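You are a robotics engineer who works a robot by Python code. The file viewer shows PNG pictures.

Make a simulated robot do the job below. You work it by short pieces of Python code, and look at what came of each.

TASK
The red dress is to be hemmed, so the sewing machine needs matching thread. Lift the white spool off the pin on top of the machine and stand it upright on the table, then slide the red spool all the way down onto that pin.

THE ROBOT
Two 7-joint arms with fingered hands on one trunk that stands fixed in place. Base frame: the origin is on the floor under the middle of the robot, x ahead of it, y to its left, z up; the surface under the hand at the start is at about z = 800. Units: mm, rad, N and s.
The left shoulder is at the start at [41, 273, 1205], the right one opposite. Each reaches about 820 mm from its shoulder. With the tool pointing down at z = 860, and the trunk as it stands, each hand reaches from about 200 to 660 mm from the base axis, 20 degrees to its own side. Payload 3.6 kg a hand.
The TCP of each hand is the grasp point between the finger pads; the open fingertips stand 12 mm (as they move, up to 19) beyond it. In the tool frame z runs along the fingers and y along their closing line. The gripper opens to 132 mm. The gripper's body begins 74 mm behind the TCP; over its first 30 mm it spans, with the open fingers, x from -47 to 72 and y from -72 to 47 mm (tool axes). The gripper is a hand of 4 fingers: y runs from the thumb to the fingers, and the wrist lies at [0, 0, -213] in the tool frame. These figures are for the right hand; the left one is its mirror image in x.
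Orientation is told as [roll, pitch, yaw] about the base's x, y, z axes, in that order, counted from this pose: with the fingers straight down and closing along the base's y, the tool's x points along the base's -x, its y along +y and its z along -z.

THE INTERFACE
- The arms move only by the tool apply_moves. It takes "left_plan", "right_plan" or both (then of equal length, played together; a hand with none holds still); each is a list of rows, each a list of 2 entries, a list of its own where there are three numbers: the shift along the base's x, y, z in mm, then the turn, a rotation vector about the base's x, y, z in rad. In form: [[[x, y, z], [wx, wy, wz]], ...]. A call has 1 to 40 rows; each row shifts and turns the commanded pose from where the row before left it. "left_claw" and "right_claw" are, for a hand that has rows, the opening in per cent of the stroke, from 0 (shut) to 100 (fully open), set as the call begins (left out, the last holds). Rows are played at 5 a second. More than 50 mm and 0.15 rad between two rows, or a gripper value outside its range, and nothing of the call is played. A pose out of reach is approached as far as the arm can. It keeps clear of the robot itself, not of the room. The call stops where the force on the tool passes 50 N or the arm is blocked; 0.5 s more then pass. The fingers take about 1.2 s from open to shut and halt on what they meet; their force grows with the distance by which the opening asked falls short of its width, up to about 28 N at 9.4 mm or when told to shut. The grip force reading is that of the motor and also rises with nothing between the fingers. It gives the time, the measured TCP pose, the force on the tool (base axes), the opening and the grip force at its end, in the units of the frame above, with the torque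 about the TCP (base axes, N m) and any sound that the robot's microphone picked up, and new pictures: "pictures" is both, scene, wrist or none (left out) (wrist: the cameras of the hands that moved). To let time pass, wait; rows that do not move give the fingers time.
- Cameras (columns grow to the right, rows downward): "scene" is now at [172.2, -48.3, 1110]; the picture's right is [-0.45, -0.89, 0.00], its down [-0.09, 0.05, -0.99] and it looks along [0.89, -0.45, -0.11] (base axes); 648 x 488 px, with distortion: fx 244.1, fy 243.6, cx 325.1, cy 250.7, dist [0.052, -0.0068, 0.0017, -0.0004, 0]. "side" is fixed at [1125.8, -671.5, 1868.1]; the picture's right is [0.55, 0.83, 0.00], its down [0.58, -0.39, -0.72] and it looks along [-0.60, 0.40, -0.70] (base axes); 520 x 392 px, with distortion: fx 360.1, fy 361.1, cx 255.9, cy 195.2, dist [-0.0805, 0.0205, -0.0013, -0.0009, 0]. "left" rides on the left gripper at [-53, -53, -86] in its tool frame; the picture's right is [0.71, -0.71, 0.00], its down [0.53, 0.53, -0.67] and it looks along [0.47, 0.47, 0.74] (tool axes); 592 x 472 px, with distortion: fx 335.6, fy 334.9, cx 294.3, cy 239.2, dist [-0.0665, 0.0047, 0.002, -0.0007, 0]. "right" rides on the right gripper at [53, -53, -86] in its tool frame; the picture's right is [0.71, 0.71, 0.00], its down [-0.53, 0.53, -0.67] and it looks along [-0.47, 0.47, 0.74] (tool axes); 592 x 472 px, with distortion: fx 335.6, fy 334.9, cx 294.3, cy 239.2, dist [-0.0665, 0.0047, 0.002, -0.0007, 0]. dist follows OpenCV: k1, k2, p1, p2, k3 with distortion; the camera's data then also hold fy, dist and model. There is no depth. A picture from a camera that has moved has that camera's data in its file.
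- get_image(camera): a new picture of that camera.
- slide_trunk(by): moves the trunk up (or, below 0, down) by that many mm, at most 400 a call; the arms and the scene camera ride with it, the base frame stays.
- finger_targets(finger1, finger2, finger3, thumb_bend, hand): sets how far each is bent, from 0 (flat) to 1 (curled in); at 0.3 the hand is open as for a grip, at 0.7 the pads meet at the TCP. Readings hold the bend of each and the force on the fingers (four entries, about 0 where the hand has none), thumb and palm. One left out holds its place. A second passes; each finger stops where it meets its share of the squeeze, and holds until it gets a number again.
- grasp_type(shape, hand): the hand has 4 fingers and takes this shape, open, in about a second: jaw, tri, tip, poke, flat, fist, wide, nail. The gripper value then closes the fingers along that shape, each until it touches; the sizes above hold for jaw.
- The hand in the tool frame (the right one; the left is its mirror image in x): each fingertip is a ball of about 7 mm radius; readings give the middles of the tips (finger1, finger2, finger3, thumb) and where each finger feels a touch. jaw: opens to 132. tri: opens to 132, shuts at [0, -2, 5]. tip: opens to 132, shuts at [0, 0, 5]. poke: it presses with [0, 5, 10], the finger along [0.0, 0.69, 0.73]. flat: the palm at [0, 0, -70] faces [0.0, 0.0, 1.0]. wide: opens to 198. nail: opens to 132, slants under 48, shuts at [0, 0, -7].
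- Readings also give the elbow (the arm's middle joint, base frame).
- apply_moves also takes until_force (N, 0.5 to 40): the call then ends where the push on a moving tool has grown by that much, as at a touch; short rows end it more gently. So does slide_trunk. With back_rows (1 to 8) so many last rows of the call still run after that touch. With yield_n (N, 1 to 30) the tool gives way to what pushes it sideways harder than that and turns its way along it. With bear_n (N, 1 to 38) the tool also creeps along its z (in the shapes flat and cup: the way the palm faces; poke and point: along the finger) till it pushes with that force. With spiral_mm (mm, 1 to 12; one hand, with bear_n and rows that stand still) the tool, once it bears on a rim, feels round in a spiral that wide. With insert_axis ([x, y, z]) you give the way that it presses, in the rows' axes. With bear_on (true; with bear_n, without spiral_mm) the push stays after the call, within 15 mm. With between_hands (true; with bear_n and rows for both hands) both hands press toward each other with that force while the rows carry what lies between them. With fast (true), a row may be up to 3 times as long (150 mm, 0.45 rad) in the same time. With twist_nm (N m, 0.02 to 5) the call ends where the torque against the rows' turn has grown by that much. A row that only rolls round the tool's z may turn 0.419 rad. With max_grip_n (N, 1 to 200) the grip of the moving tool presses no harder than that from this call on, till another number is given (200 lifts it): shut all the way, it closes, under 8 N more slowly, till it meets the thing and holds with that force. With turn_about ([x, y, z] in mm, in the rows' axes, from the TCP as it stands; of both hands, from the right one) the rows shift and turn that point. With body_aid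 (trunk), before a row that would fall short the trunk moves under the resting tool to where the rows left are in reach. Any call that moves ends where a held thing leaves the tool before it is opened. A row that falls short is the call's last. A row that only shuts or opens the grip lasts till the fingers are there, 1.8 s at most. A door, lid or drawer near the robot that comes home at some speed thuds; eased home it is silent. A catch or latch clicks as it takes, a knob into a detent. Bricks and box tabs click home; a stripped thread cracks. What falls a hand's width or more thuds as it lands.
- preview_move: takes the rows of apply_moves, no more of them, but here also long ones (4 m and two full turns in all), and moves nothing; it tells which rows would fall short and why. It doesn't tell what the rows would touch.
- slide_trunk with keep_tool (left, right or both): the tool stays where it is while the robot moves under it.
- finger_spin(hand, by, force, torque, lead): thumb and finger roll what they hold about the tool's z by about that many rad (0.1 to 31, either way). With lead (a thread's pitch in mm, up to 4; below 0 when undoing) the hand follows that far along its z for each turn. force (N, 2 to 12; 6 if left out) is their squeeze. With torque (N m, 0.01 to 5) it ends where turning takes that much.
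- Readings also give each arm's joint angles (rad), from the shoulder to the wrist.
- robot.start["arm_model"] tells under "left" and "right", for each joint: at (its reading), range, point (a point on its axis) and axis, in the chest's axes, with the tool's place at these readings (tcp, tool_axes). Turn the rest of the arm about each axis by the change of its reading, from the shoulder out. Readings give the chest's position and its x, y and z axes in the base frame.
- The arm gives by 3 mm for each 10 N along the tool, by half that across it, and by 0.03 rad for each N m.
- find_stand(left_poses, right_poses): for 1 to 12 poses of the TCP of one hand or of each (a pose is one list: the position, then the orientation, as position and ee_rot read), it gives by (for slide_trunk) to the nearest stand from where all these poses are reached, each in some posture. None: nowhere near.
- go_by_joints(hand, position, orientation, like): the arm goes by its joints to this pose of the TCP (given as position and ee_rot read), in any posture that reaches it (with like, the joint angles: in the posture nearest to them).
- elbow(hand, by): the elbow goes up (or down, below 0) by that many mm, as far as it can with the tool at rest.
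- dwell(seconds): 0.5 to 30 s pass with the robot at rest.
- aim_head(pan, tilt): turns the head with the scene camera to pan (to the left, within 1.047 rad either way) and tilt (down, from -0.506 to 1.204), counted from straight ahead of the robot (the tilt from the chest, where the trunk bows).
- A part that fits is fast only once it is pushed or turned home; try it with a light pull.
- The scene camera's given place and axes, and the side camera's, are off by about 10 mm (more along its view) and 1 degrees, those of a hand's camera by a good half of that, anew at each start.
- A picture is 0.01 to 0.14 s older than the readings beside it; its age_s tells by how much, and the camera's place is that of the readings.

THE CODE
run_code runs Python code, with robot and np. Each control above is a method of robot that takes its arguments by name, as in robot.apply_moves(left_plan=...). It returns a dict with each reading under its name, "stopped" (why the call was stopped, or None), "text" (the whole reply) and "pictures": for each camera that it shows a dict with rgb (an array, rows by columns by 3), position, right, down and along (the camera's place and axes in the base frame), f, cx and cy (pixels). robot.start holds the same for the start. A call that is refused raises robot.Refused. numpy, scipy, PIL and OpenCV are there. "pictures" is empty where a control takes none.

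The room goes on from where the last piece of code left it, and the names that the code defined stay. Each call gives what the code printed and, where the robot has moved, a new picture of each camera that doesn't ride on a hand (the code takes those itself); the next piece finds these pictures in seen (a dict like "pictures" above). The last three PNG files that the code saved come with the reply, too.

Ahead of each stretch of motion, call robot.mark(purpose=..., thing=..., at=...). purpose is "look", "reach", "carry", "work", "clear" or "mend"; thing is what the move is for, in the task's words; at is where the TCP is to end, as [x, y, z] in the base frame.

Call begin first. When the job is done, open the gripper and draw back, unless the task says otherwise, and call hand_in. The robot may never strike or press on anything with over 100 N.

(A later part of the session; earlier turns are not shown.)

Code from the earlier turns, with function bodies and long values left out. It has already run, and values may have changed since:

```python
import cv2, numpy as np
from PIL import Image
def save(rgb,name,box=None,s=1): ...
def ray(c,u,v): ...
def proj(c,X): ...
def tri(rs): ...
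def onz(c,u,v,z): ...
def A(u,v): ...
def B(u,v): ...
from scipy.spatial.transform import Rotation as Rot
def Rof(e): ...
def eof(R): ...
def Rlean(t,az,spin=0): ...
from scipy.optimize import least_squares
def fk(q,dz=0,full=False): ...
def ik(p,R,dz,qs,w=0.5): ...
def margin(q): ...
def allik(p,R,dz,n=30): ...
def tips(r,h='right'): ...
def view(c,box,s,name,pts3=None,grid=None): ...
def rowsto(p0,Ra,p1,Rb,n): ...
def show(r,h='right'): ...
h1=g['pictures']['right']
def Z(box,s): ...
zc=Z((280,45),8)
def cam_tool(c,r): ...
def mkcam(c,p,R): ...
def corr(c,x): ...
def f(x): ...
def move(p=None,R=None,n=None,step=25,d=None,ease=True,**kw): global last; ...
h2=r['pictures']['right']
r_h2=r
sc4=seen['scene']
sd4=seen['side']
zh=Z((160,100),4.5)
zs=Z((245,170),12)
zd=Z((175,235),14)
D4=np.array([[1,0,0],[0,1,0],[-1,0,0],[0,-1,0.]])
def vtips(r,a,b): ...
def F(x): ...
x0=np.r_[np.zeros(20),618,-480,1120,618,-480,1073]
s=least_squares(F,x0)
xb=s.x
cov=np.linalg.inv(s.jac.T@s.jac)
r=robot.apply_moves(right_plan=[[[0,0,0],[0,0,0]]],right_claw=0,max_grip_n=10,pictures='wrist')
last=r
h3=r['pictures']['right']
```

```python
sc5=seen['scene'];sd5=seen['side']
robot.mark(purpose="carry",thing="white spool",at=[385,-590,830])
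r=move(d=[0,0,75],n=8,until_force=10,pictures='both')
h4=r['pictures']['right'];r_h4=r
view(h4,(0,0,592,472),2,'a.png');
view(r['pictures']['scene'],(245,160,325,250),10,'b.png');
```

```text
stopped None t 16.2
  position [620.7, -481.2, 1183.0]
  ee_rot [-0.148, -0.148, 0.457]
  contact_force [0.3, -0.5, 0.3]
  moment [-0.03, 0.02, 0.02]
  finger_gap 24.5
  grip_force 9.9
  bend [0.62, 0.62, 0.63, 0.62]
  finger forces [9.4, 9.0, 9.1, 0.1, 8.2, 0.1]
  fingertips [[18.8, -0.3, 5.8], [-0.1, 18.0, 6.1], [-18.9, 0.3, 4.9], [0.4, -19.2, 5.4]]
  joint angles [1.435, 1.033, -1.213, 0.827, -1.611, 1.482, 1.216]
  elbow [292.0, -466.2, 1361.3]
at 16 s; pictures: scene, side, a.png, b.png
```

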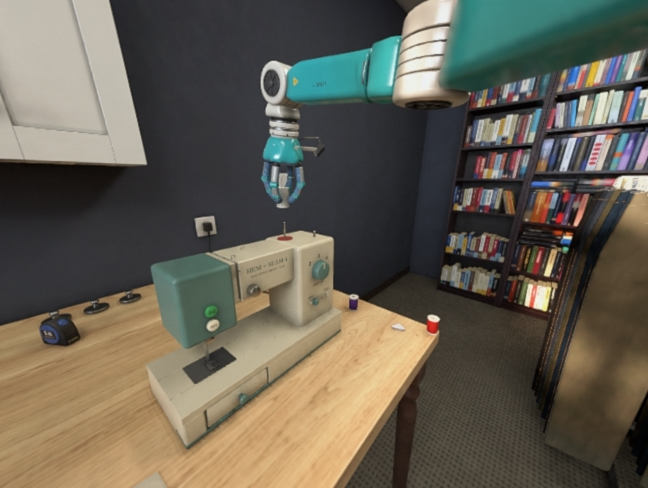

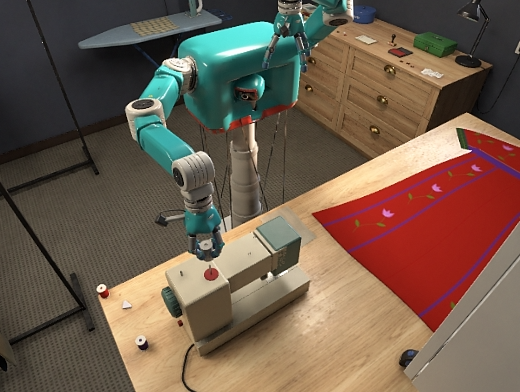

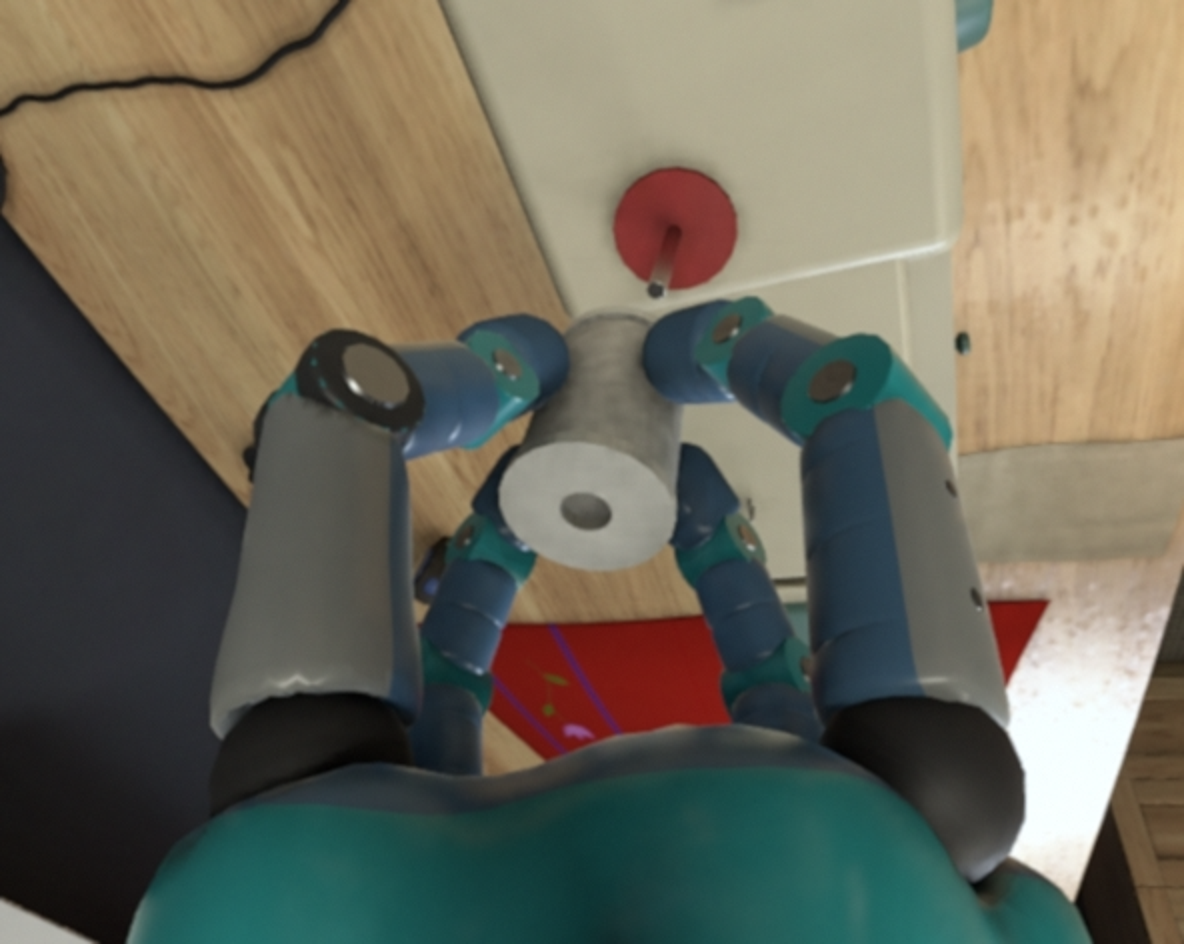

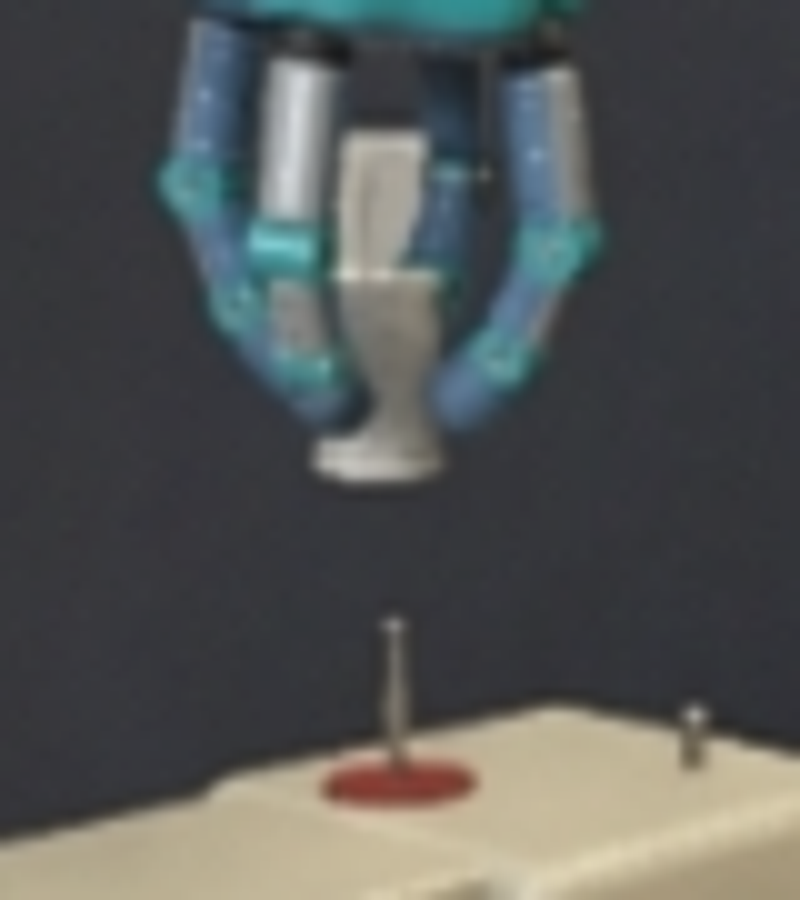

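```python
view(h3,(235,130,365,295),6,'a.png');view(h4,(235,130,365,295),6,'b.png');view(h4,(295,75,385,160),10,'c.png');
sc6=seen['scene'];sd6=seen['side']
```

```text
at 16 s; pictures: a.png, b.png, c.png
```

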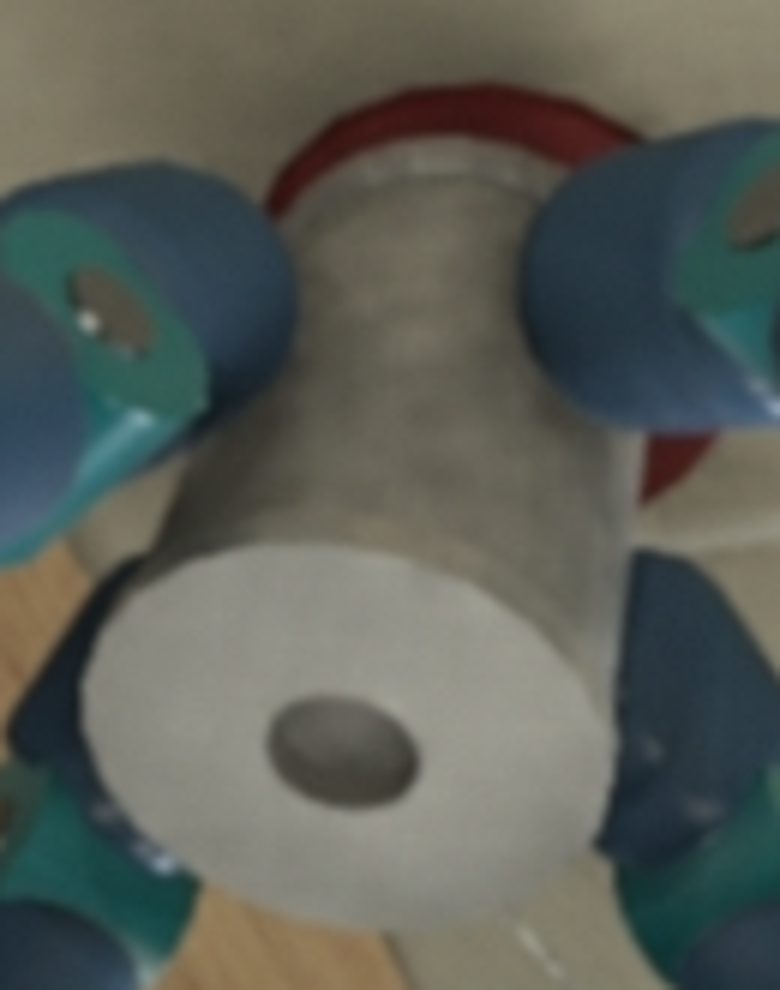

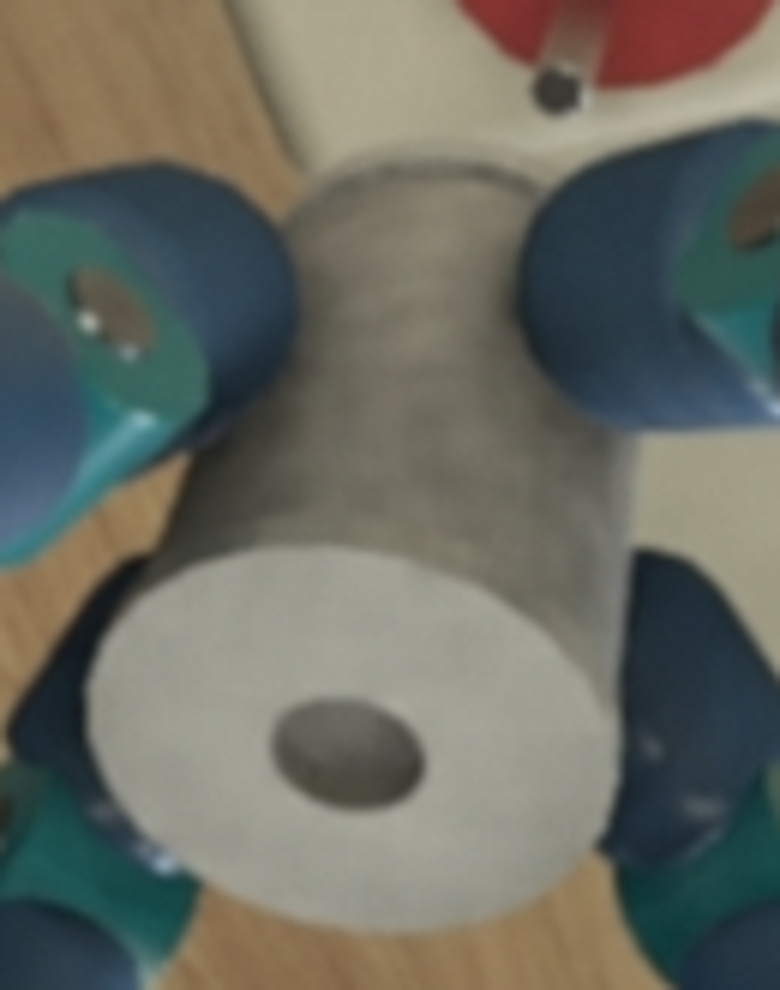

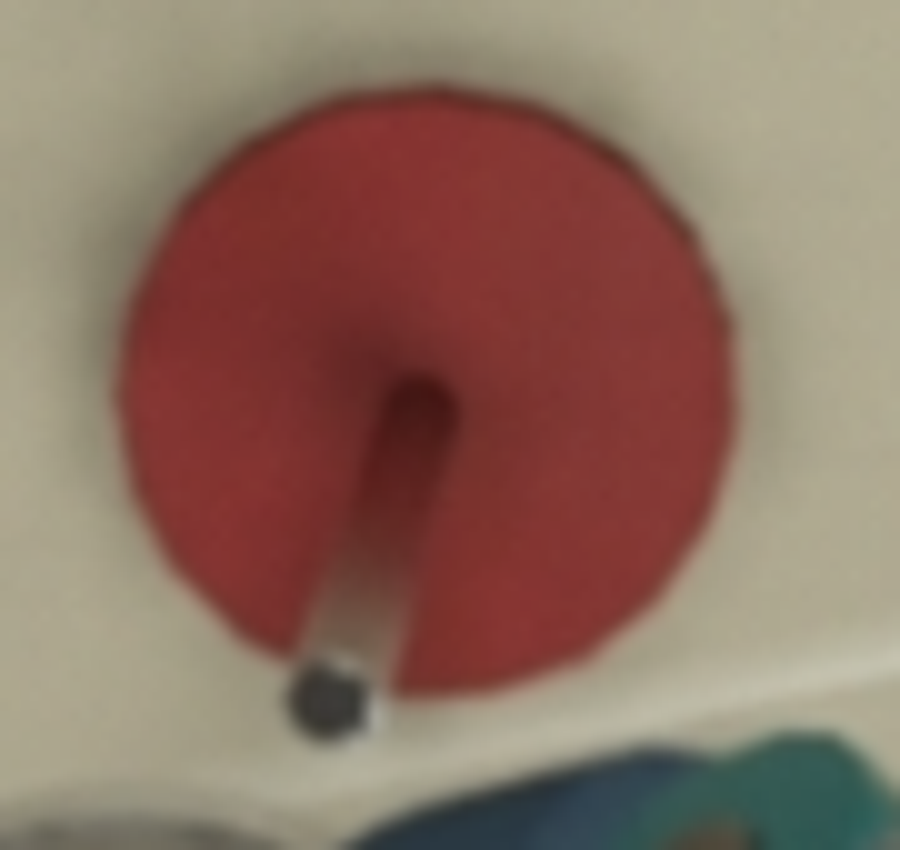

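```python
from scipy.ndimage import map_coordinates,gaussian_filter
XH=xb[:6].copy()
def circle(cen,ax,R,ang,ref=np.array([1.,0,0])):
    u=ref-ax*(ref@ax);u/=np.linalg.norm(u);v=np.cross(ax,u)
    return cen+R*(np.outer(np.cos(ang),u)+np.outer(np.sin(ang),v))
def edges(c,uv,cen_uv,rng_=3.0,thr=2.0):
    im=gaussian_filter(c['rgb'].astype(float),(0.6,0.6,0))
    tg=np.gradient(uv,axis=0);nr=np.stack([tg[:,1],-tg[:,0]],1);nr/=np.linalg.norm(nr,axis=1)[:,None]
    ts=np.arange(-rng_,rng_+.01,0.1);out=[]
    for p,n in zip(uv,nr):
        L=p+ts[:,None]*n
        v=np.stack([map_coordinates(im[...,k],[L[:,1],L[:,0]],order=3,prefilter=False) for k in range(3)],1)
        g=np.linalg.norm(np.gradient(v,0.1,axis=0),axis=1);i=g.argmax()
        if 1<i<len(ts)-2 and g[i]>thr: out.append(L[i])
    return np.array(out)
def fitcirc(c,cen,R,z_fixed=True,rng_=4):
    ang=np.linspace(0,2*np.pi,72,endpoint=False)
    for it in range(3):
        E=edges(c,proj(c,circle(cen,np.array([0,0,1.]),R,ang)),None,rng_ if it==0 else 2.5)
        Q=np.array([onz(c,u,v,cen[2]) for u,v in E])
        s=least_squares(lambda x:np.linalg.norm(Q[:,:2]-x[:2],axis=1)-x[2],[cen[0],cen[1],R],loss='cauchy',f_scale=0.2)
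        cen=np.r_[s.x[:2],cen[2]];R=s.x[2]
    return cen,R,np.median(np.abs(s.fun)),len(E)
for h in [h1,h2]:
    c=corr(h,XH);print('top',fitcirc(c,np.array([620.6,-480.5,1120]),16.3),'hole',fitcirc(c,np.array([620.6,-480.5,1120]),4.7))
c=corr(h4,XH);z4=Z((295,75),10)
print('felt',fitcirc(c,onz(c,*z4(427,400),1072.5),21))
for z in [1110,1113,1116]: print('pin top',onz(c,*z4(335,700),z))
print('pin foot',onz(c,*z4(422,410),1072.5))
```

```text
top (array([ 620.49, -480.13, 1120.  ]), np.float64(14.833965574162853), np.float64(0.041466500682348695), 71) hole (array([ 620.5 , -480.07, 1120.  ]), np.float64(4.262523118785725), np.float64(0.028504179923570128), 72)
top (array([ 620.98, -480.45, 1120.  ]), np.float64(14.623917167472346), np.float64(0.04771787053129373), 71) hole (array([ 620.9 , -480.45, 1120.  ]), np.float64(4.252204001609533), np.float64(0.0077042817739787495), 72)
felt (array([ 621.46, -478.99, 1072.5 ]), np.float64(19.019088056499623), np.float64(0.12735696011193554), 71)
pin top [ 621.91 -477.63 1110.  ]
pin top [ 621.1 -478.9 1113. ]
pin top [ 620.3  -480.18 1116.  ]
pin foot [ 621.49 -478.8  1072.5 ]
at 16 s; pictures: none, as the robot has not moved
```

```python
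def axis_of(a,b):
    v=np.array([a,b,1.]);return v/np.linalg.norm(v)
def fitspool(c,top,R=14.7,H=46,rh=4.25,ab=(0,0),bot_span=0.55,name=None,box=(235,130,365,295),use_bot=True,freeR=False,zfix=None):
    x=np.r_[top,ab,R]
    look=np.array(c['position'])-top;look[2]=0;look/=np.linalg.norm(look)
    a_all=np.linspace(0,2*np.pi,90,endpoint=False);a_b=np.linspace(-bot_span,bot_span,25)
    def curves(x,dense=False):
        ax=axis_of(*x[3:5]);aa=np.linspace(0,2*np.pi,721) if dense else a_all;bb=np.linspace(-1.4,1.4,401) if dense else a_b
        L=[circle(x[:3],ax,x[5],aa,look),circle(x[:3],ax,rh*x[5]/R,aa,look)]
        if use_bot: L.append(circle(x[:3]-ax*H,ax,x[5],bb,look))
        return [proj(c,l) for l in L]
    for it in range(4):
        E=[edges(c,u,None,[6,4,2.5,2][it] if k<2 else [2.5,2.5,2,2][it]) for k,u in enumerate(curves(x))]
        def f(y):
            o=[]
            for e,u in zip(E,curves(y,True)):
                if len(e)==0: continue
                i=np.linalg.norm(e[:,None]-u[None,:-1],axis=2).argmin(1);t=u[i+1]-u[i];t/=np.linalg.norm(t,axis=1)[:,None]
                d=e-u[i];o.append(d[:,0]*t[:,1]-d[:,1]*t[:,0])
            o.append([(y[5]-R)*(0.01 if freeR else 50)])
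            if zfix is not None: o.append([(y[2]-zfix)*10])
            return np.concatenate(o)
        s=least_squares(f,x,loss='soft_l1',f_scale=0.3,x_scale=[1,1,1,.02,.02,.2],diff_step=None);x=s.x
    ax=axis_of(*x[3:5])
    if name:
        S=6;im=view(c,box,S,name)
        for u in curves(x):
            for a,b in u: cv2.circle(im,(int(round((a-box[0]+.5)*S-.5)),int(round((b-box[1]+.5)*S-.5))),1,(0,255,0),-1)
        Image.fromarray(im).save(name)
    print('top',x[:3],'tilt deg',np.degrees(x[3:5]),'R',x[5].round(2),'bottom',x[:3]-ax*H,'res',np.median(np.abs(s.fun)).round(3))
    return x[:3],ax
fitspool(corr(h2,XH),np.array([620.9,-480.4,1120]),use_bot=False);
fitspool(corr(h2,XH),np.array([620.9,-480.4,1120]),H=47,name='a.png',box=(250,100,370,240));
fitspool(corr(h3,XH),np.array([620.5,-481,1120]),use_bot=False);
fitspool(corr(h3,XH),np.array([620.5,-481,1120]),H=47,name='b.png');
fitspool(corr(h4,XH),np.array([621.5,-480,1197]),use_bot=False);
fitspool(corr(h4,XH),np.array([621.5,-480,1197]),H=47,ab=(-0.03,0),name='c.png');
```

```text
top [ 621.05 -480.24 1119.67] tilt deg [-0.31  0.43] R 14.7 bottom [ 621.3  -480.58 1073.67] res 0.094
top [ 621.4  -479.76 1118.87] tilt deg [-0.85 -0.47] R 14.7 bottom [ 622.1  -479.37 1071.88] res 0.101
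top [ 620.63 -480.74 1120.07] tilt deg [-1.9   0.77] R 14.7 bottom [ 622.16 -481.36 1074.1 ] res 0.106
top [ 619.73 -482.13 1121.64] tilt deg [-0.58  2.49] R 14.7 bottom [ 620.21 -484.17 1074.69] res 0.28
top [ 620.69 -479.86 1197.22] tilt deg [-2.48  1.25] R 14.7 bottom [ 622.67 -480.87 1151.27] res 0.1
top [ 620.82 -479.66 1196.98] tilt deg [-2.57  0.92] R 14.7 bottom [ 622.93 -480.41 1150.03] res 0.099
at 16 s; pictures: a.png, b.png, c.png
```

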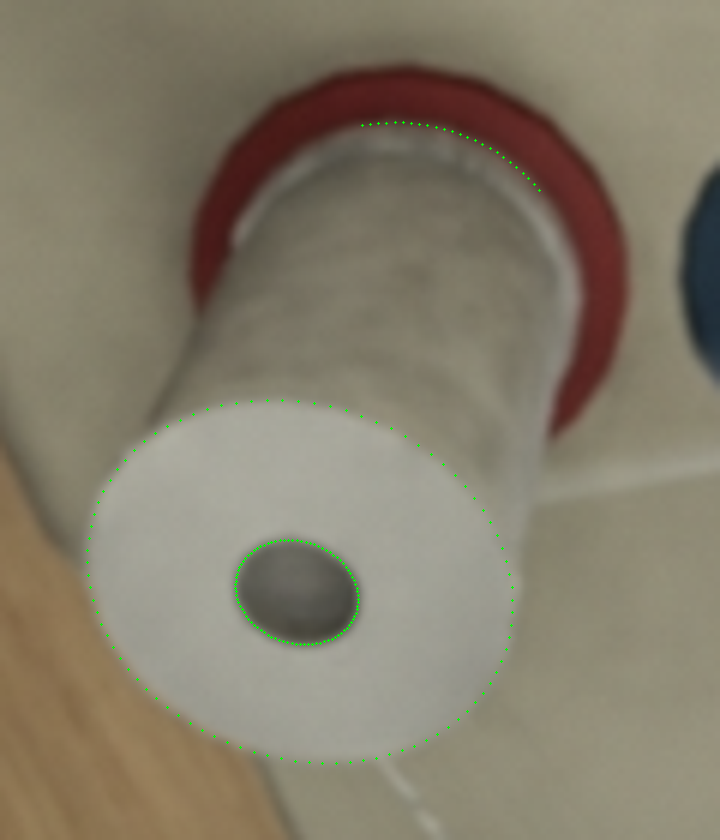

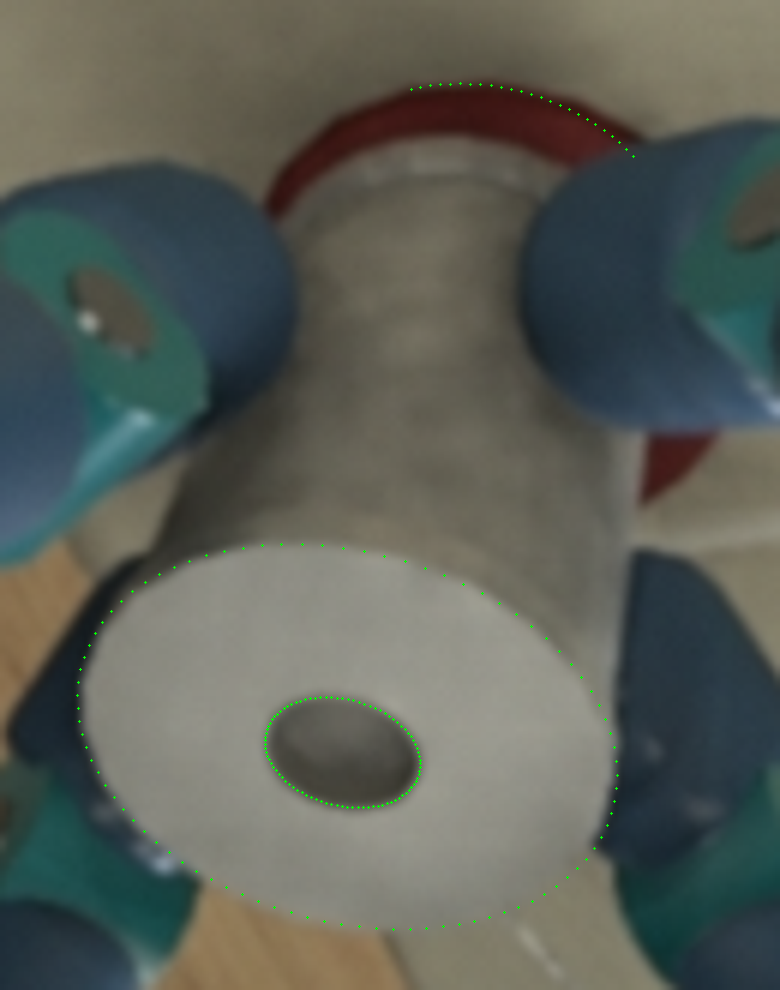

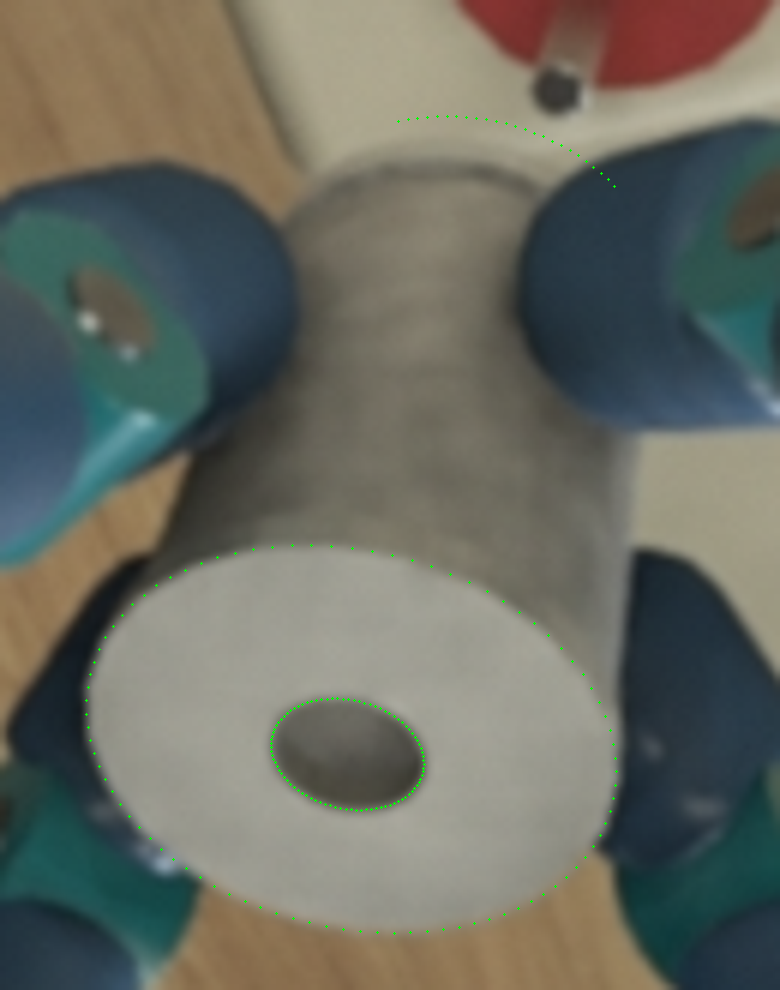

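```python
qc=np.array(last['right_joint angles'])
def Rz(a): return Rot.from_rotvec([0,0,a]).as_matrix()
Rc=Rof(last['right_ee_rot']);pc=np.array(last['right_position'])
axw=axis_of(np.radians(-2.5),np.radians(1.1))
def align(a,b):
    v=np.cross(a,b);return Rot.from_rotvec(v/np.linalg.norm(v)*np.arcsin(np.linalg.norm(v))).as_matrix()
RW=Rz(np.radians(-20))@align(axw,np.array([0,0,1.]))@Rc
for dz in [-60,-90,-120]:
    for p,R in [([400,-590,828],RW),([322,-748,826],Rlean(np.radians(13.5),np.radians(-45),np.pi/4))]:
        q,e=ik(np.array(p,float),R,dz,qc,0.2);print(dz,p,q,round(e,1),fk(q,dz,True)[2][3])
def curve(P,Ra,Rb,n):
    P=[np.array(p,float) for p in P]
    s=np.linspace(0,1,n+1);s=0.5*s+0.25*(1-np.cos(np.pi*s))
    def bez(t):
        Q=list(P)
        while len(Q)>1: Q=[a*(1-t)+b*t for a,b in zip(Q[:-1],Q[1:])]
        return Q[0]
    X=np.array([bez(t) for t in s]);w=Rot.from_matrix(Rb@Ra.T).as_rotvec()
    return [[[float(v) for v in d],[float(v) for v in w*k]] for d,k in zip(np.diff(X,axis=0),np.diff(s))],X
rows,X=curve([pc,[500,-520,1190],[410,-585,1170],[400,-590,1090]],Rc,RW,11)
print(X)
print(robot.preview_move(right_plan=rows)['text'])
```

```text
-60 [400, -590, 828] [ 0.99  1.67 -1.43  1.65 -1.54  0.98  1.7 ] 0.0 [ 114.19 -580.17 1167.48]
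-60 [322, -748, 826] [ 0.87  1.8  -1.57  1.33 -1.19  0.76  1.21] 0.0 [  73.51 -585.46 1181.51]
-90 [400, -590, 828] [ 1.05  1.72 -1.42  1.67 -1.51  1.04  1.68] 0.0 [ 106.21 -580.   1150.11]
-90 [322, -748, 826] [ 0.95  1.86 -1.59  1.36 -1.2   0.83  1.21] 0.0 [  63.95 -583.55 1164.9 ]
-120 [400, -590, 828] [ 1.1   1.75 -1.4   1.68 -1.48  1.11  1.67] 0.0 [  98.82 -579.45 1130.65]
-120 [322, -748, 826] [ 1.03  1.9  -1.59  1.38 -1.22  0.91  1.21] 0.0 [  54.51 -581.6  1145.23]
[[ 620.7  -481.2  1183.  ]
 [ 600.87 -487.9  1183.91]
 [ 575.09 -497.55 1184.29]
 [ 545.19 -510.06 1183.3 ]
 [ 513.59 -524.79 1180.01]
 [ 482.98 -540.52 1173.63]
 [ 455.83 -555.69 1163.73]
 [ 433.91 -568.76 1150.51]
 [ 418.03 -578.69 1134.88]
 [ 407.9  -585.16 1118.35]
 [ 402.4  -588.63 1102.79]
 [ 400.   -590.   1090.  ]]
every row is in reach
right fingertips at the last pose, as now bent (base frame): [[382.0, -593.0, 1082.0], [399.0, -572.0, 1082.0], [419.0, -589.0, 1087.0], [402.0, -610.0, 1087.0]]
at 16 s; pictures: scene, side
```

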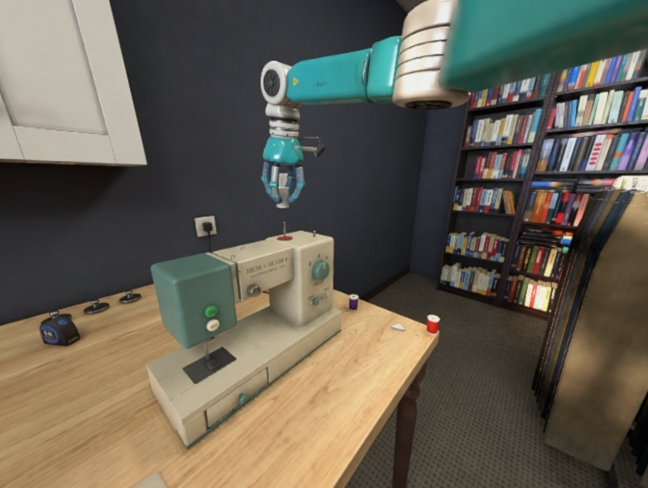

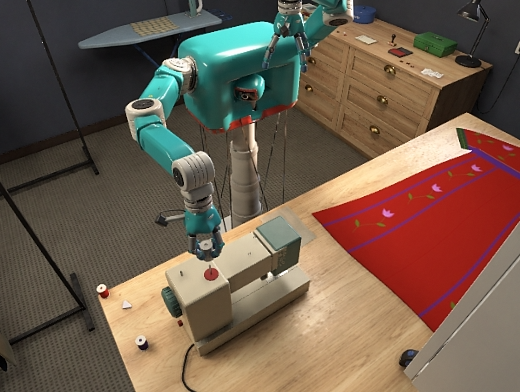

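```python
robot.mark(purpose="carry",thing="white spool",at=[400,-590,828])
r=robot.apply_moves(right_plan=rows);last=r;show(r)
if not r['stopped']:
    r=robot.slide_trunk(by=-215);last=r;show(r);print(r['chest position'],r['chest axes'],r['left_position'])
h5=robot.get_image(camera='right')['pictures']['right'];r_h5=last
view(h5,(0,0,592,472),2,'a.png');
```

```text
stopped None t 18.9
  position [398.9, -589.6, 1088.5]
  ee_rot [-0.114, -0.115, 0.104]
  contact_force [0.6, 0.1, -1.0]
  moment [0.05, -0.02, 0.01]
  finger_gap 25.7
  grip_force 9.8
  bend [0.62, 0.62, 0.63, 0.62]
  finger forces [10.0, 9.0, 9.8, 0.1, 8.7, 0.0]
  fingertips [[19.1, -0.3, 4.6], [-0.1, 18.0, 6.1], [-18.9, 0.3, 4.9], [-0.6, -19.1, 4.6]]
  joint angles [0.967, 1.754, -1.237, 1.689, -1.497, 1.145, 1.674]
  elbow [95.3, -581.2, 1385.4]
stopped None t 22.1
  position [400.2, -590.2, 875.5]
  ee_rot [-0.116, -0.118, 0.104]
  contact_force [-0.1, 0.3, -0.8]
  moment [0.02, 0.01, 0.01]
  finger_gap 25.8
  grip_force 9.7
  bend [0.62, 0.62, 0.63, 0.62]
  finger forces [10.0, 9.6, 9.8, 0.1, 8.7, 0.0]
  fingertips [[19.1, -0.3, 4.6], [-0.1, 18.0, 6.1], [-18.9, 0.3, 4.9], [-0.6, -19.1, 4.6]]
  joint angles [0.663, 1.772, -0.86, 1.714, -1.517, 1.176, 1.679]
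  elbow [95.7, -584.4, 1163.5]
[10.5, 0.6, 1100.3] [[0.9988, 0.0001, -0.0492], [-0.0001, 1.0, 0.0001], [0.0492, -0.0001, 0.9988]] [349.6, -57.7, 1233.4]
at 22 s; pictures: scene, side, a.png
```

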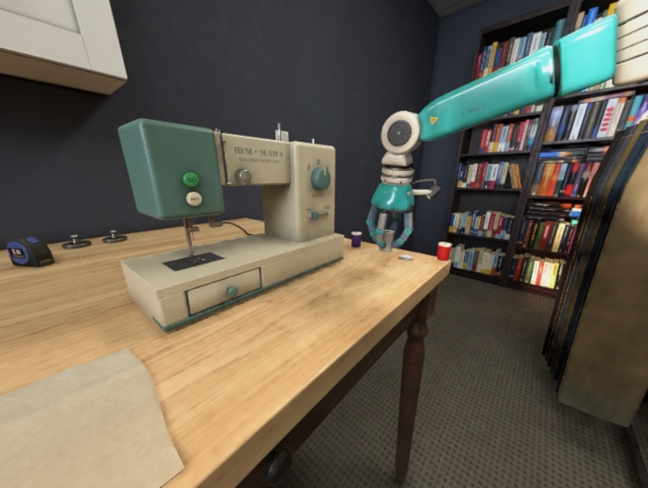

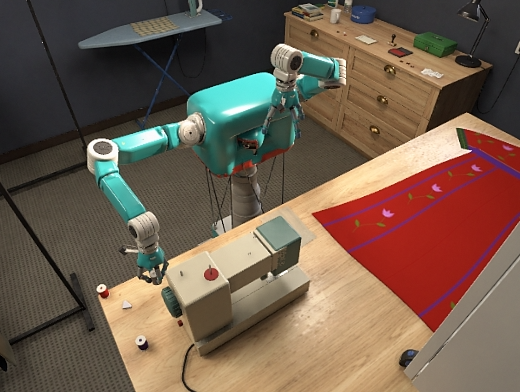

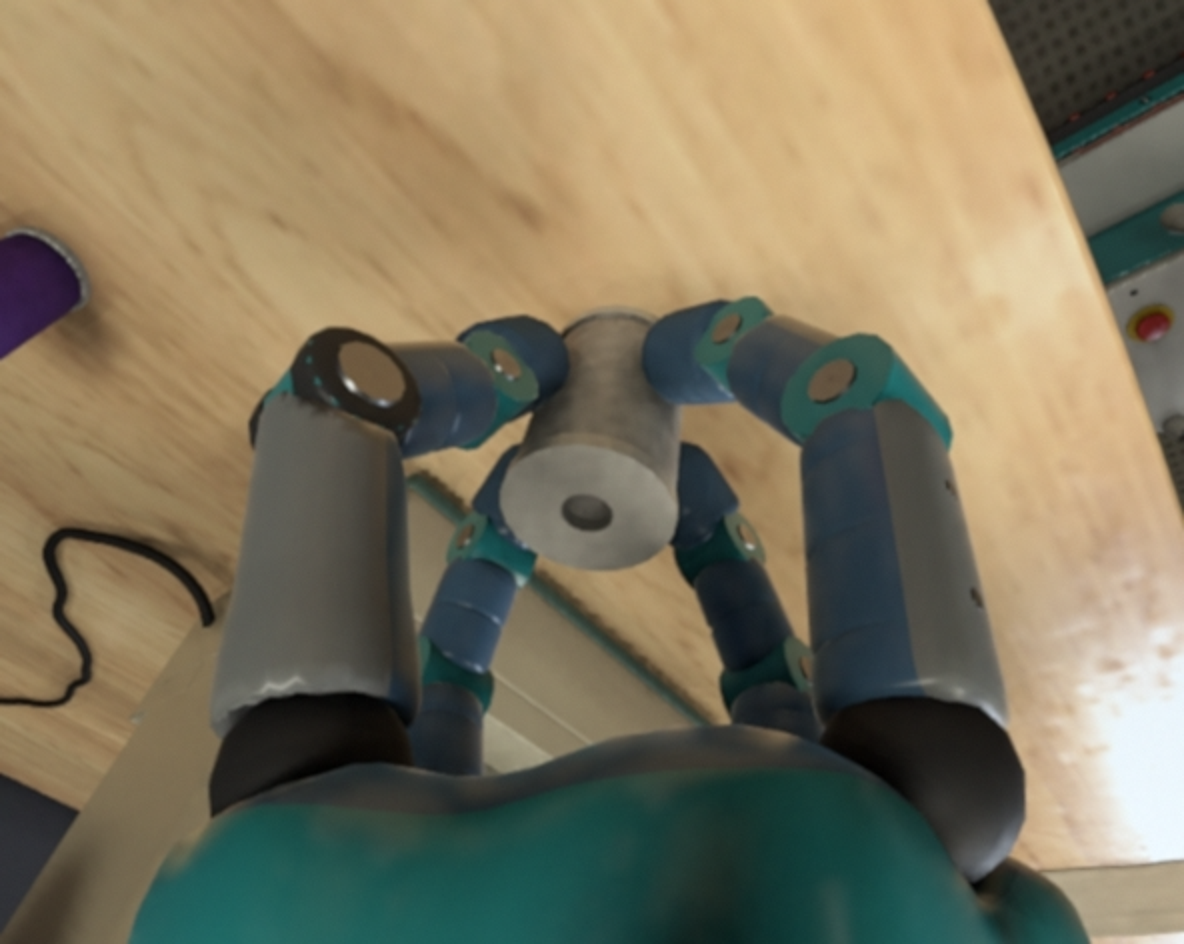

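```python
sc7=seen['scene'];sd7=seen['side']
def topguess(r,rel): return np.array(r['right_position'])+Rof(r['right_ee_rot'])@rel
relw=Rof(r_h4['right_ee_rot']).T@(np.array([620.7,-479.9,1197.2])-r_h4['right_position'])
tp,ax=fitspool(corr(h5,XH),topguess(last,relw),use_bot=False)
if np.degrees(np.arccos(ax[2]))<4:
    Rn_=align(ax,np.array([0,0,1.]))@Rof(last['right_ee_rot'])
    r=move(d=[0,0,-32],R=Rn_,n=3)
    r=move(d=[0,0,-27],n=9,until_force=2.5,ease=False)
```

```text
top [ 400.44 -588.87  889.  ] tilt deg [-0.31  1.62] R 14.7 bottom [ 400.7  -590.17  843.01] res 0.1
stopped None t 23.2
  position [398.9, -590.7, 843.0]
  ee_rot [-0.086, -0.116, 0.1]
  contact_force [0.5, -0.1, 0.3]
  moment [0.0, 0.01, -0.02]
  finger_gap 25.4
  grip_force 10.5
  bend [0.62, 0.63, 0.63, 0.62]
  finger forces [9.9, 10.2, 9.7, 0.0, 8.7, 0.0]
  fingertips [[19.1, -0.3, 4.6], [-0.1, 18.5, 5.7], [-18.9, 0.3, 4.9], [-0.2, -18.7, 4.8]]
  joint angles [0.623, 1.726, -0.883, 1.681, -1.524, 1.119, 1.665]
  elbow [96.1, -587.8, 1145.6]
stopped stopped in row 8 (right hand): the force on the tool changed by as much as was asked; the commanded pose now lies on the row's line, as far along as the tool got t 25.2
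  position [399.3, -588.9, 827.4]
  ee_rot [-0.088, -0.116, 0.1]
  contact_force [-0.4, -0.3, 1.3]
  moment [-0.03, 0.02, 0.03]
  finger_gap 25.8
  grip_force 9.7
  bend [0.63, 0.63, 0.63, 0.62]
  finger forces [10.9, 10.1, 10.2, 0.0, 9.0, 0.0]
  fingertips [[19.1, -0.3, 4.6], [-0.1, 18.5, 5.7], [-18.9, 0.3, 4.9], [0.5, -19.6, 4.3]]
  joint angles [0.604, 1.7, -0.895, 1.672, -1.552, 1.089, 1.677]
  elbow [101.2, -586.3, 1140.2]
at 25 s; pictures: scene, side
```

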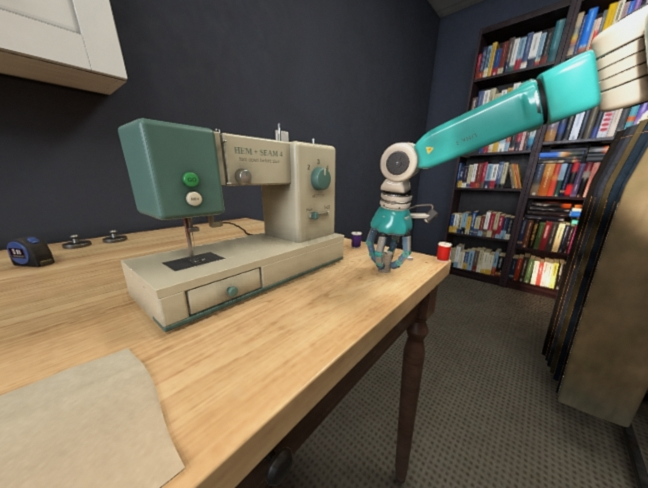

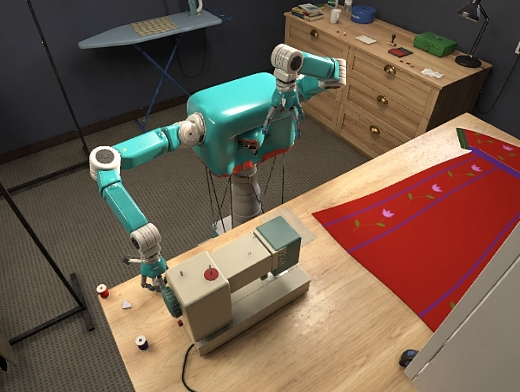

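```python
robot.mark(purpose="clear",thing="white spool",at=[398,-592,880])
r=robot.apply_moves(right_plan=[[[0,0,0],[0,0,0]]],right_claw=52,pictures='both');last=r;show(r)
h6=r['pictures']['right'];r_h6=r;sc8=r['pictures']['scene']
view(h6,(0,0,592,472),2,'a.png')
view(corr(sc8,xb[6:12]),(350,215,470,295),9,'b.png',vtips(r,*xb[18:20]))
view(corr(seen['side'],xb[12:18]),(85,270,145,320),14,'c.png');
```

```text
stopped None t 26.6
  position [398.9, -589.7, 825.1]
  ee_rot [-0.086, -0.116, 0.1]
  contact_force [0.1, 0.0, -0.1]
  moment [-0.01, 0.01, -0.01]
  finger_gap 67.8
  grip_force 0.1
  bend [0.5, 0.49, 0.49, 0.49]
  finger forces [0.0, 0.0, 0.0, 0.1, 0.0, 0.1]
  fingertips [[39.2, -0.6, 4.6], [-0.1, 40.5, 4.9], [-40.9, -0.9, 4.7], [0.2, -41.7, 4.8]]
  joint angles [0.602, 1.698, -0.895, 1.672, -1.552, 1.087, 1.677]
  elbow [100.9, -586.2, 1141.2]
at 27 s; pictures: scene, side, a.png, b.png, c.png
```

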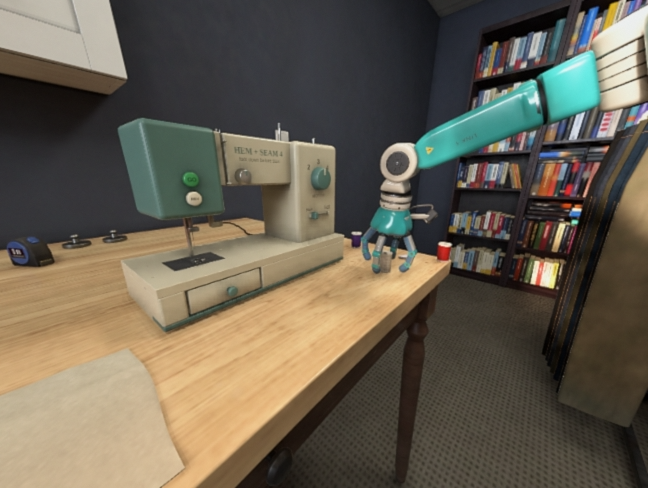

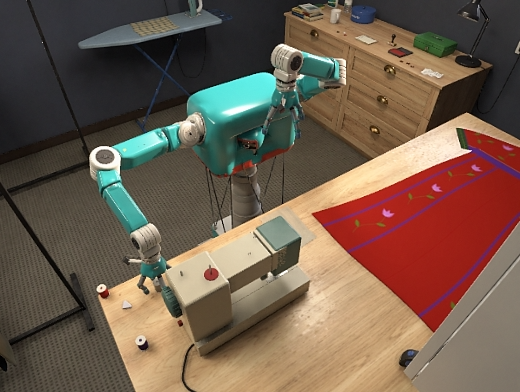

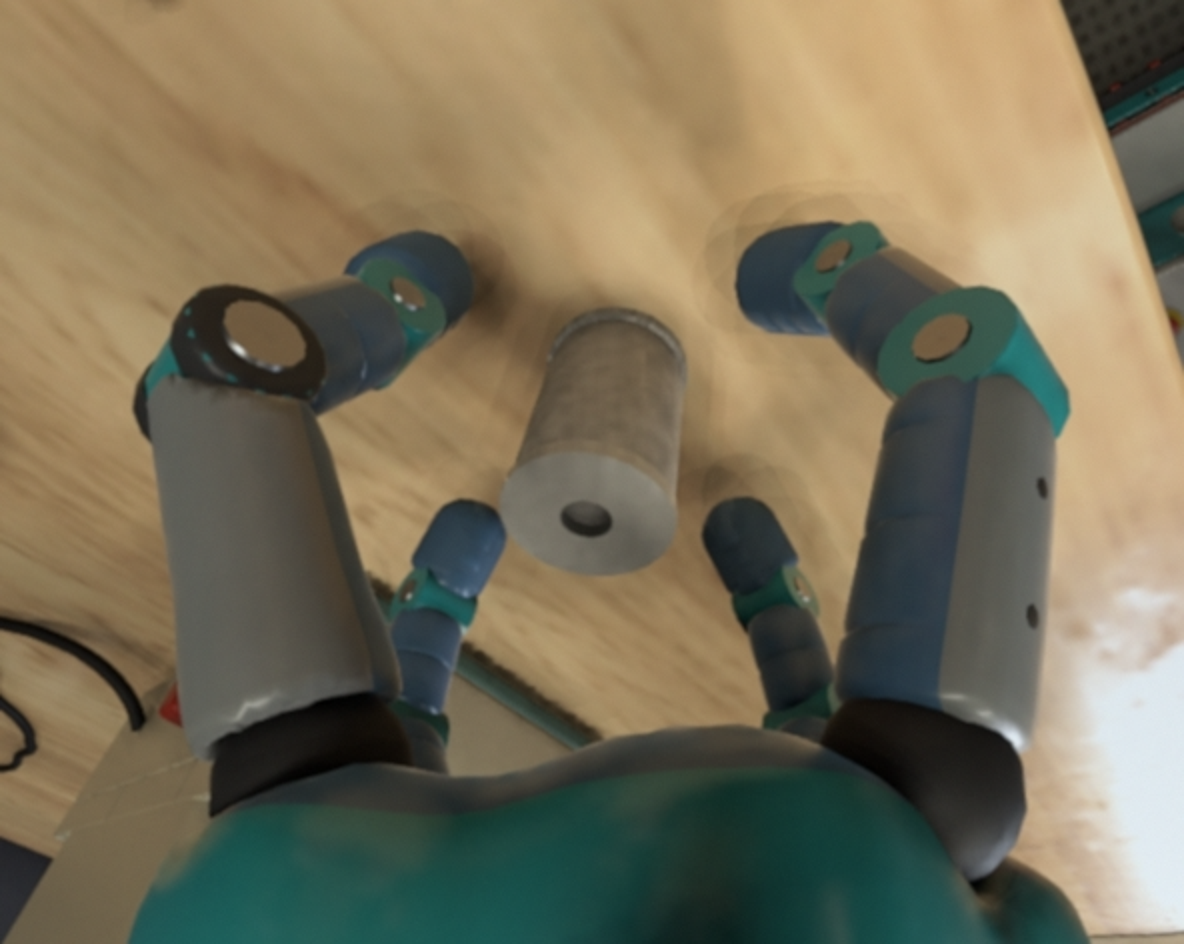

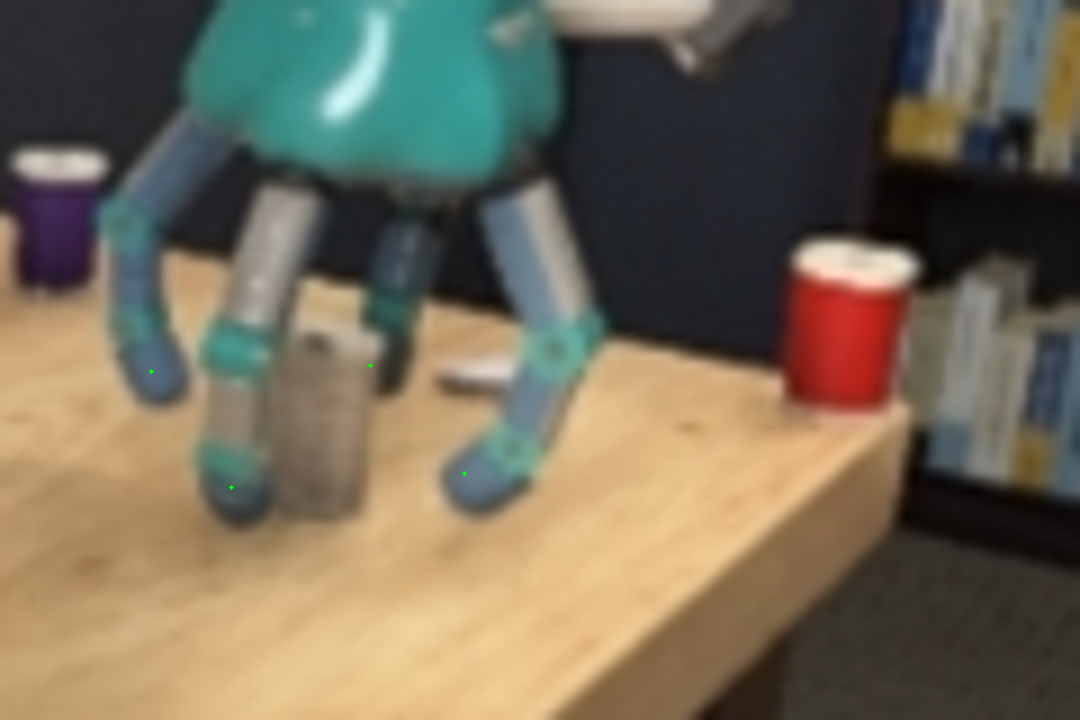

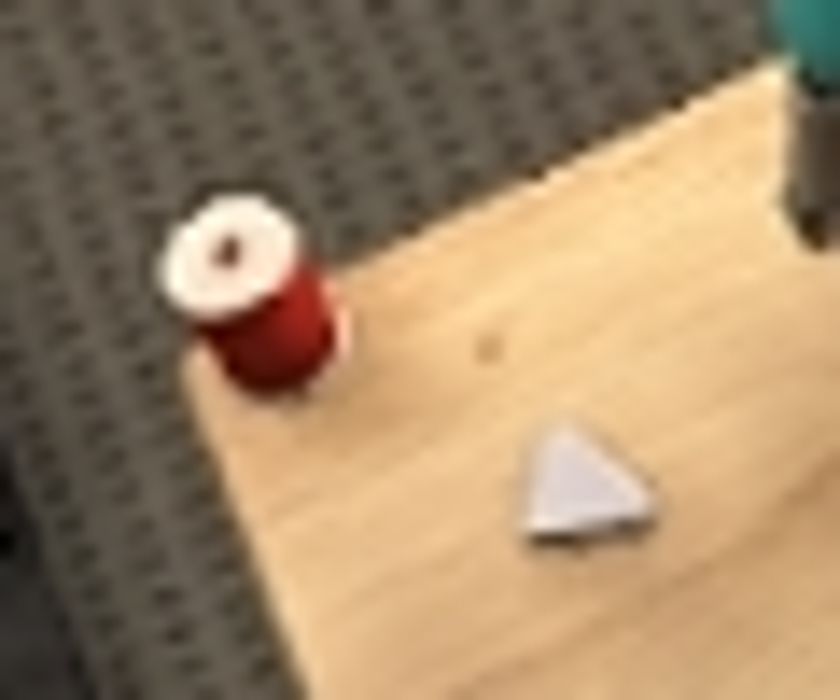

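```python
sd8=seen['side']
z8=Z((350,215),9);z9=Z((85,270),14)
Xr,e=tri([ray(corr(sc8,xb[6:12]),*z8(856-12,262-5)),ray(corr(sd8,xb[12:18]),*z9(228,255))]);print(Xr,e)
print(onz(corr(sd8,xb[12:18]),*z9(228,255),841), onz(corr(sd8,xb[12:18]),*z9(280,332),796))
tp,ax=fitspool(corr(h6,XH),topguess(last,relw)+[0,0,2],use_bot=False)
for H in [43,44,45,46]: fitspool(corr(h6,XH),tp,H=H,bot_span=0.9)
Cp=np.array(last['chest position'])-[0,0,-75];CR=np.array(last['chest axes']).T
AZR=np.radians(-45)
RR=Rlean(np.radians(13),AZR,np.pi/4)
pc=np.array(last['right_position']);Rc=Rof(last['right_ee_rot'])
pre=np.r_[Xr[:2]-5*RR[:2,2],895]
rows1=[[[0,0,10],[0,0,0]],[[0,0,18],[0,0,0]],[[0,0,22],[0,0,0]]]
rows2,X=curve([pc+[0,0,50],pc+[-8,-15,90],pre+[15,35,25],pre],Rc,RR,8);print(X)
print(robot.preview_move(right_plan=rows1+rows2+[[[0,0,-35],[0,0,0]]]*2)['text'])
```

```text
[ 320.77 -757.24  839.68] [np.float64(0.015714054908031135), np.float64(0.015714054907940825)]
[ 321.82 -757.12  841.  ] [ 314.97 -756.61  796.  ]
top [ 400.92 -589.68  840.8 ] tilt deg [0.13 0.64] R 14.7 bottom [ 400.82 -590.2   794.8 ] res 0.094
top [ 400.62 -589.96  841.18] tilt deg [0.6 0.8] R 14.7 bottom [ 400.17 -590.56  798.18] res 0.1
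top [ 400.97 -589.65  840.75] tilt deg [0.25 0.49] R 14.7 bottom [ 400.78 -590.02  796.75] res 0.098
top [ 401.29 -589.36  840.35] tilt deg [-0.1   0.15] R 14.7 bottom [ 401.36 -589.48  795.35] res 0.098
top [ 401.58 -589.1   839.98] tilt deg [-0.44 -0.15] R 14.7 bottom [ 401.94 -588.98  793.98] res 0.105
[[ 398.9  -589.7   875.1 ]
 [ 396.04 -595.3   884.19]
 [ 389.19 -609.18  894.79]
 [ 377.44 -633.42  904.02]
 [ 362.06 -665.57  909.42]
 [ 346.15 -699.23  909.95]
 [ 333.03 -727.43  906.3 ]
 [ 324.41 -746.36  900.52]
 [ 319.97 -756.45  895.  ]]
every row is in reach
right fingertips at the last pose, as now bent (base frame): [[282.0, -758.0, 815.0], [322.0, -717.0, 814.0], [362.0, -757.0, 827.0], [321.0, -798.0, 827.0]]
at 27 s; pictures: scene, side
```

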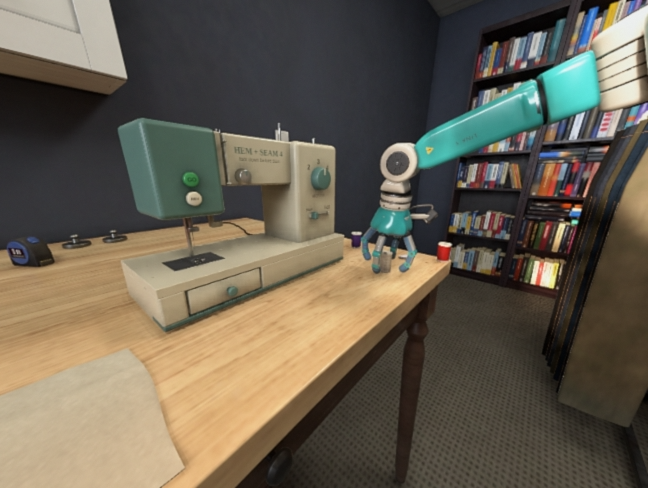

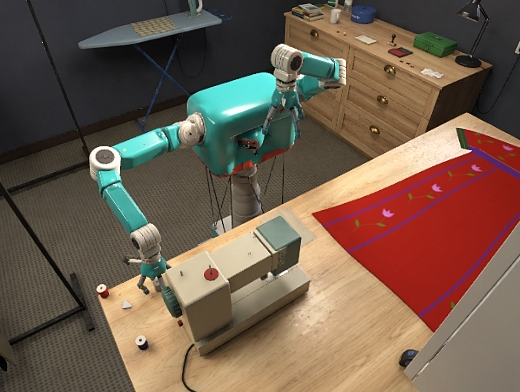

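```python
pre=np.r_[Xr[:2]-5*RR[:2,2],882]
rows2,X=curve([pc+[0,0,50],pc+[-8,-15,85],pre+[12,30,25],pre],Rc,RR,8)
robot.mark(purpose="reach",thing="red spool",at=[320,-756,830])
r=robot.apply_moves(right_plan=rows1+rows2,right_claw=56,pictures='wrist');last=r;show(r)
h7=r['pictures']['right'];r_h7=r
view(corr(h7,XH),(0,0,592,472),2,'a.png',[Xr]);
```

```text
stopped None t 30.0
  position [320.3, -755.8, 883.5]
  ee_rot [-0.16, -0.158, 0.017]
  contact_force [-1.0, -0.1, -0.6]
  moment [-0.03, 0.01, -0.01]
  finger_gap 73.3
  grip_force 0.2
  bend [0.48, 0.48, 0.48, 0.48]
  finger forces [0.1, 0.0, 0.0, 0.0, 0.0, 0.0]
  fingertips [[43.4, -0.4, 5.1], [0.2, 44.3, 4.0], [-43.0, 0.0, 5.2], [0.5, -43.6, 5.5]]
  joint angles [0.463, 1.946, -0.995, 1.346, -1.122, 0.932, 1.141]
  elbow [59.3, -579.3, 1202.2]
at 30 s; pictures: scene, side, a.png
```

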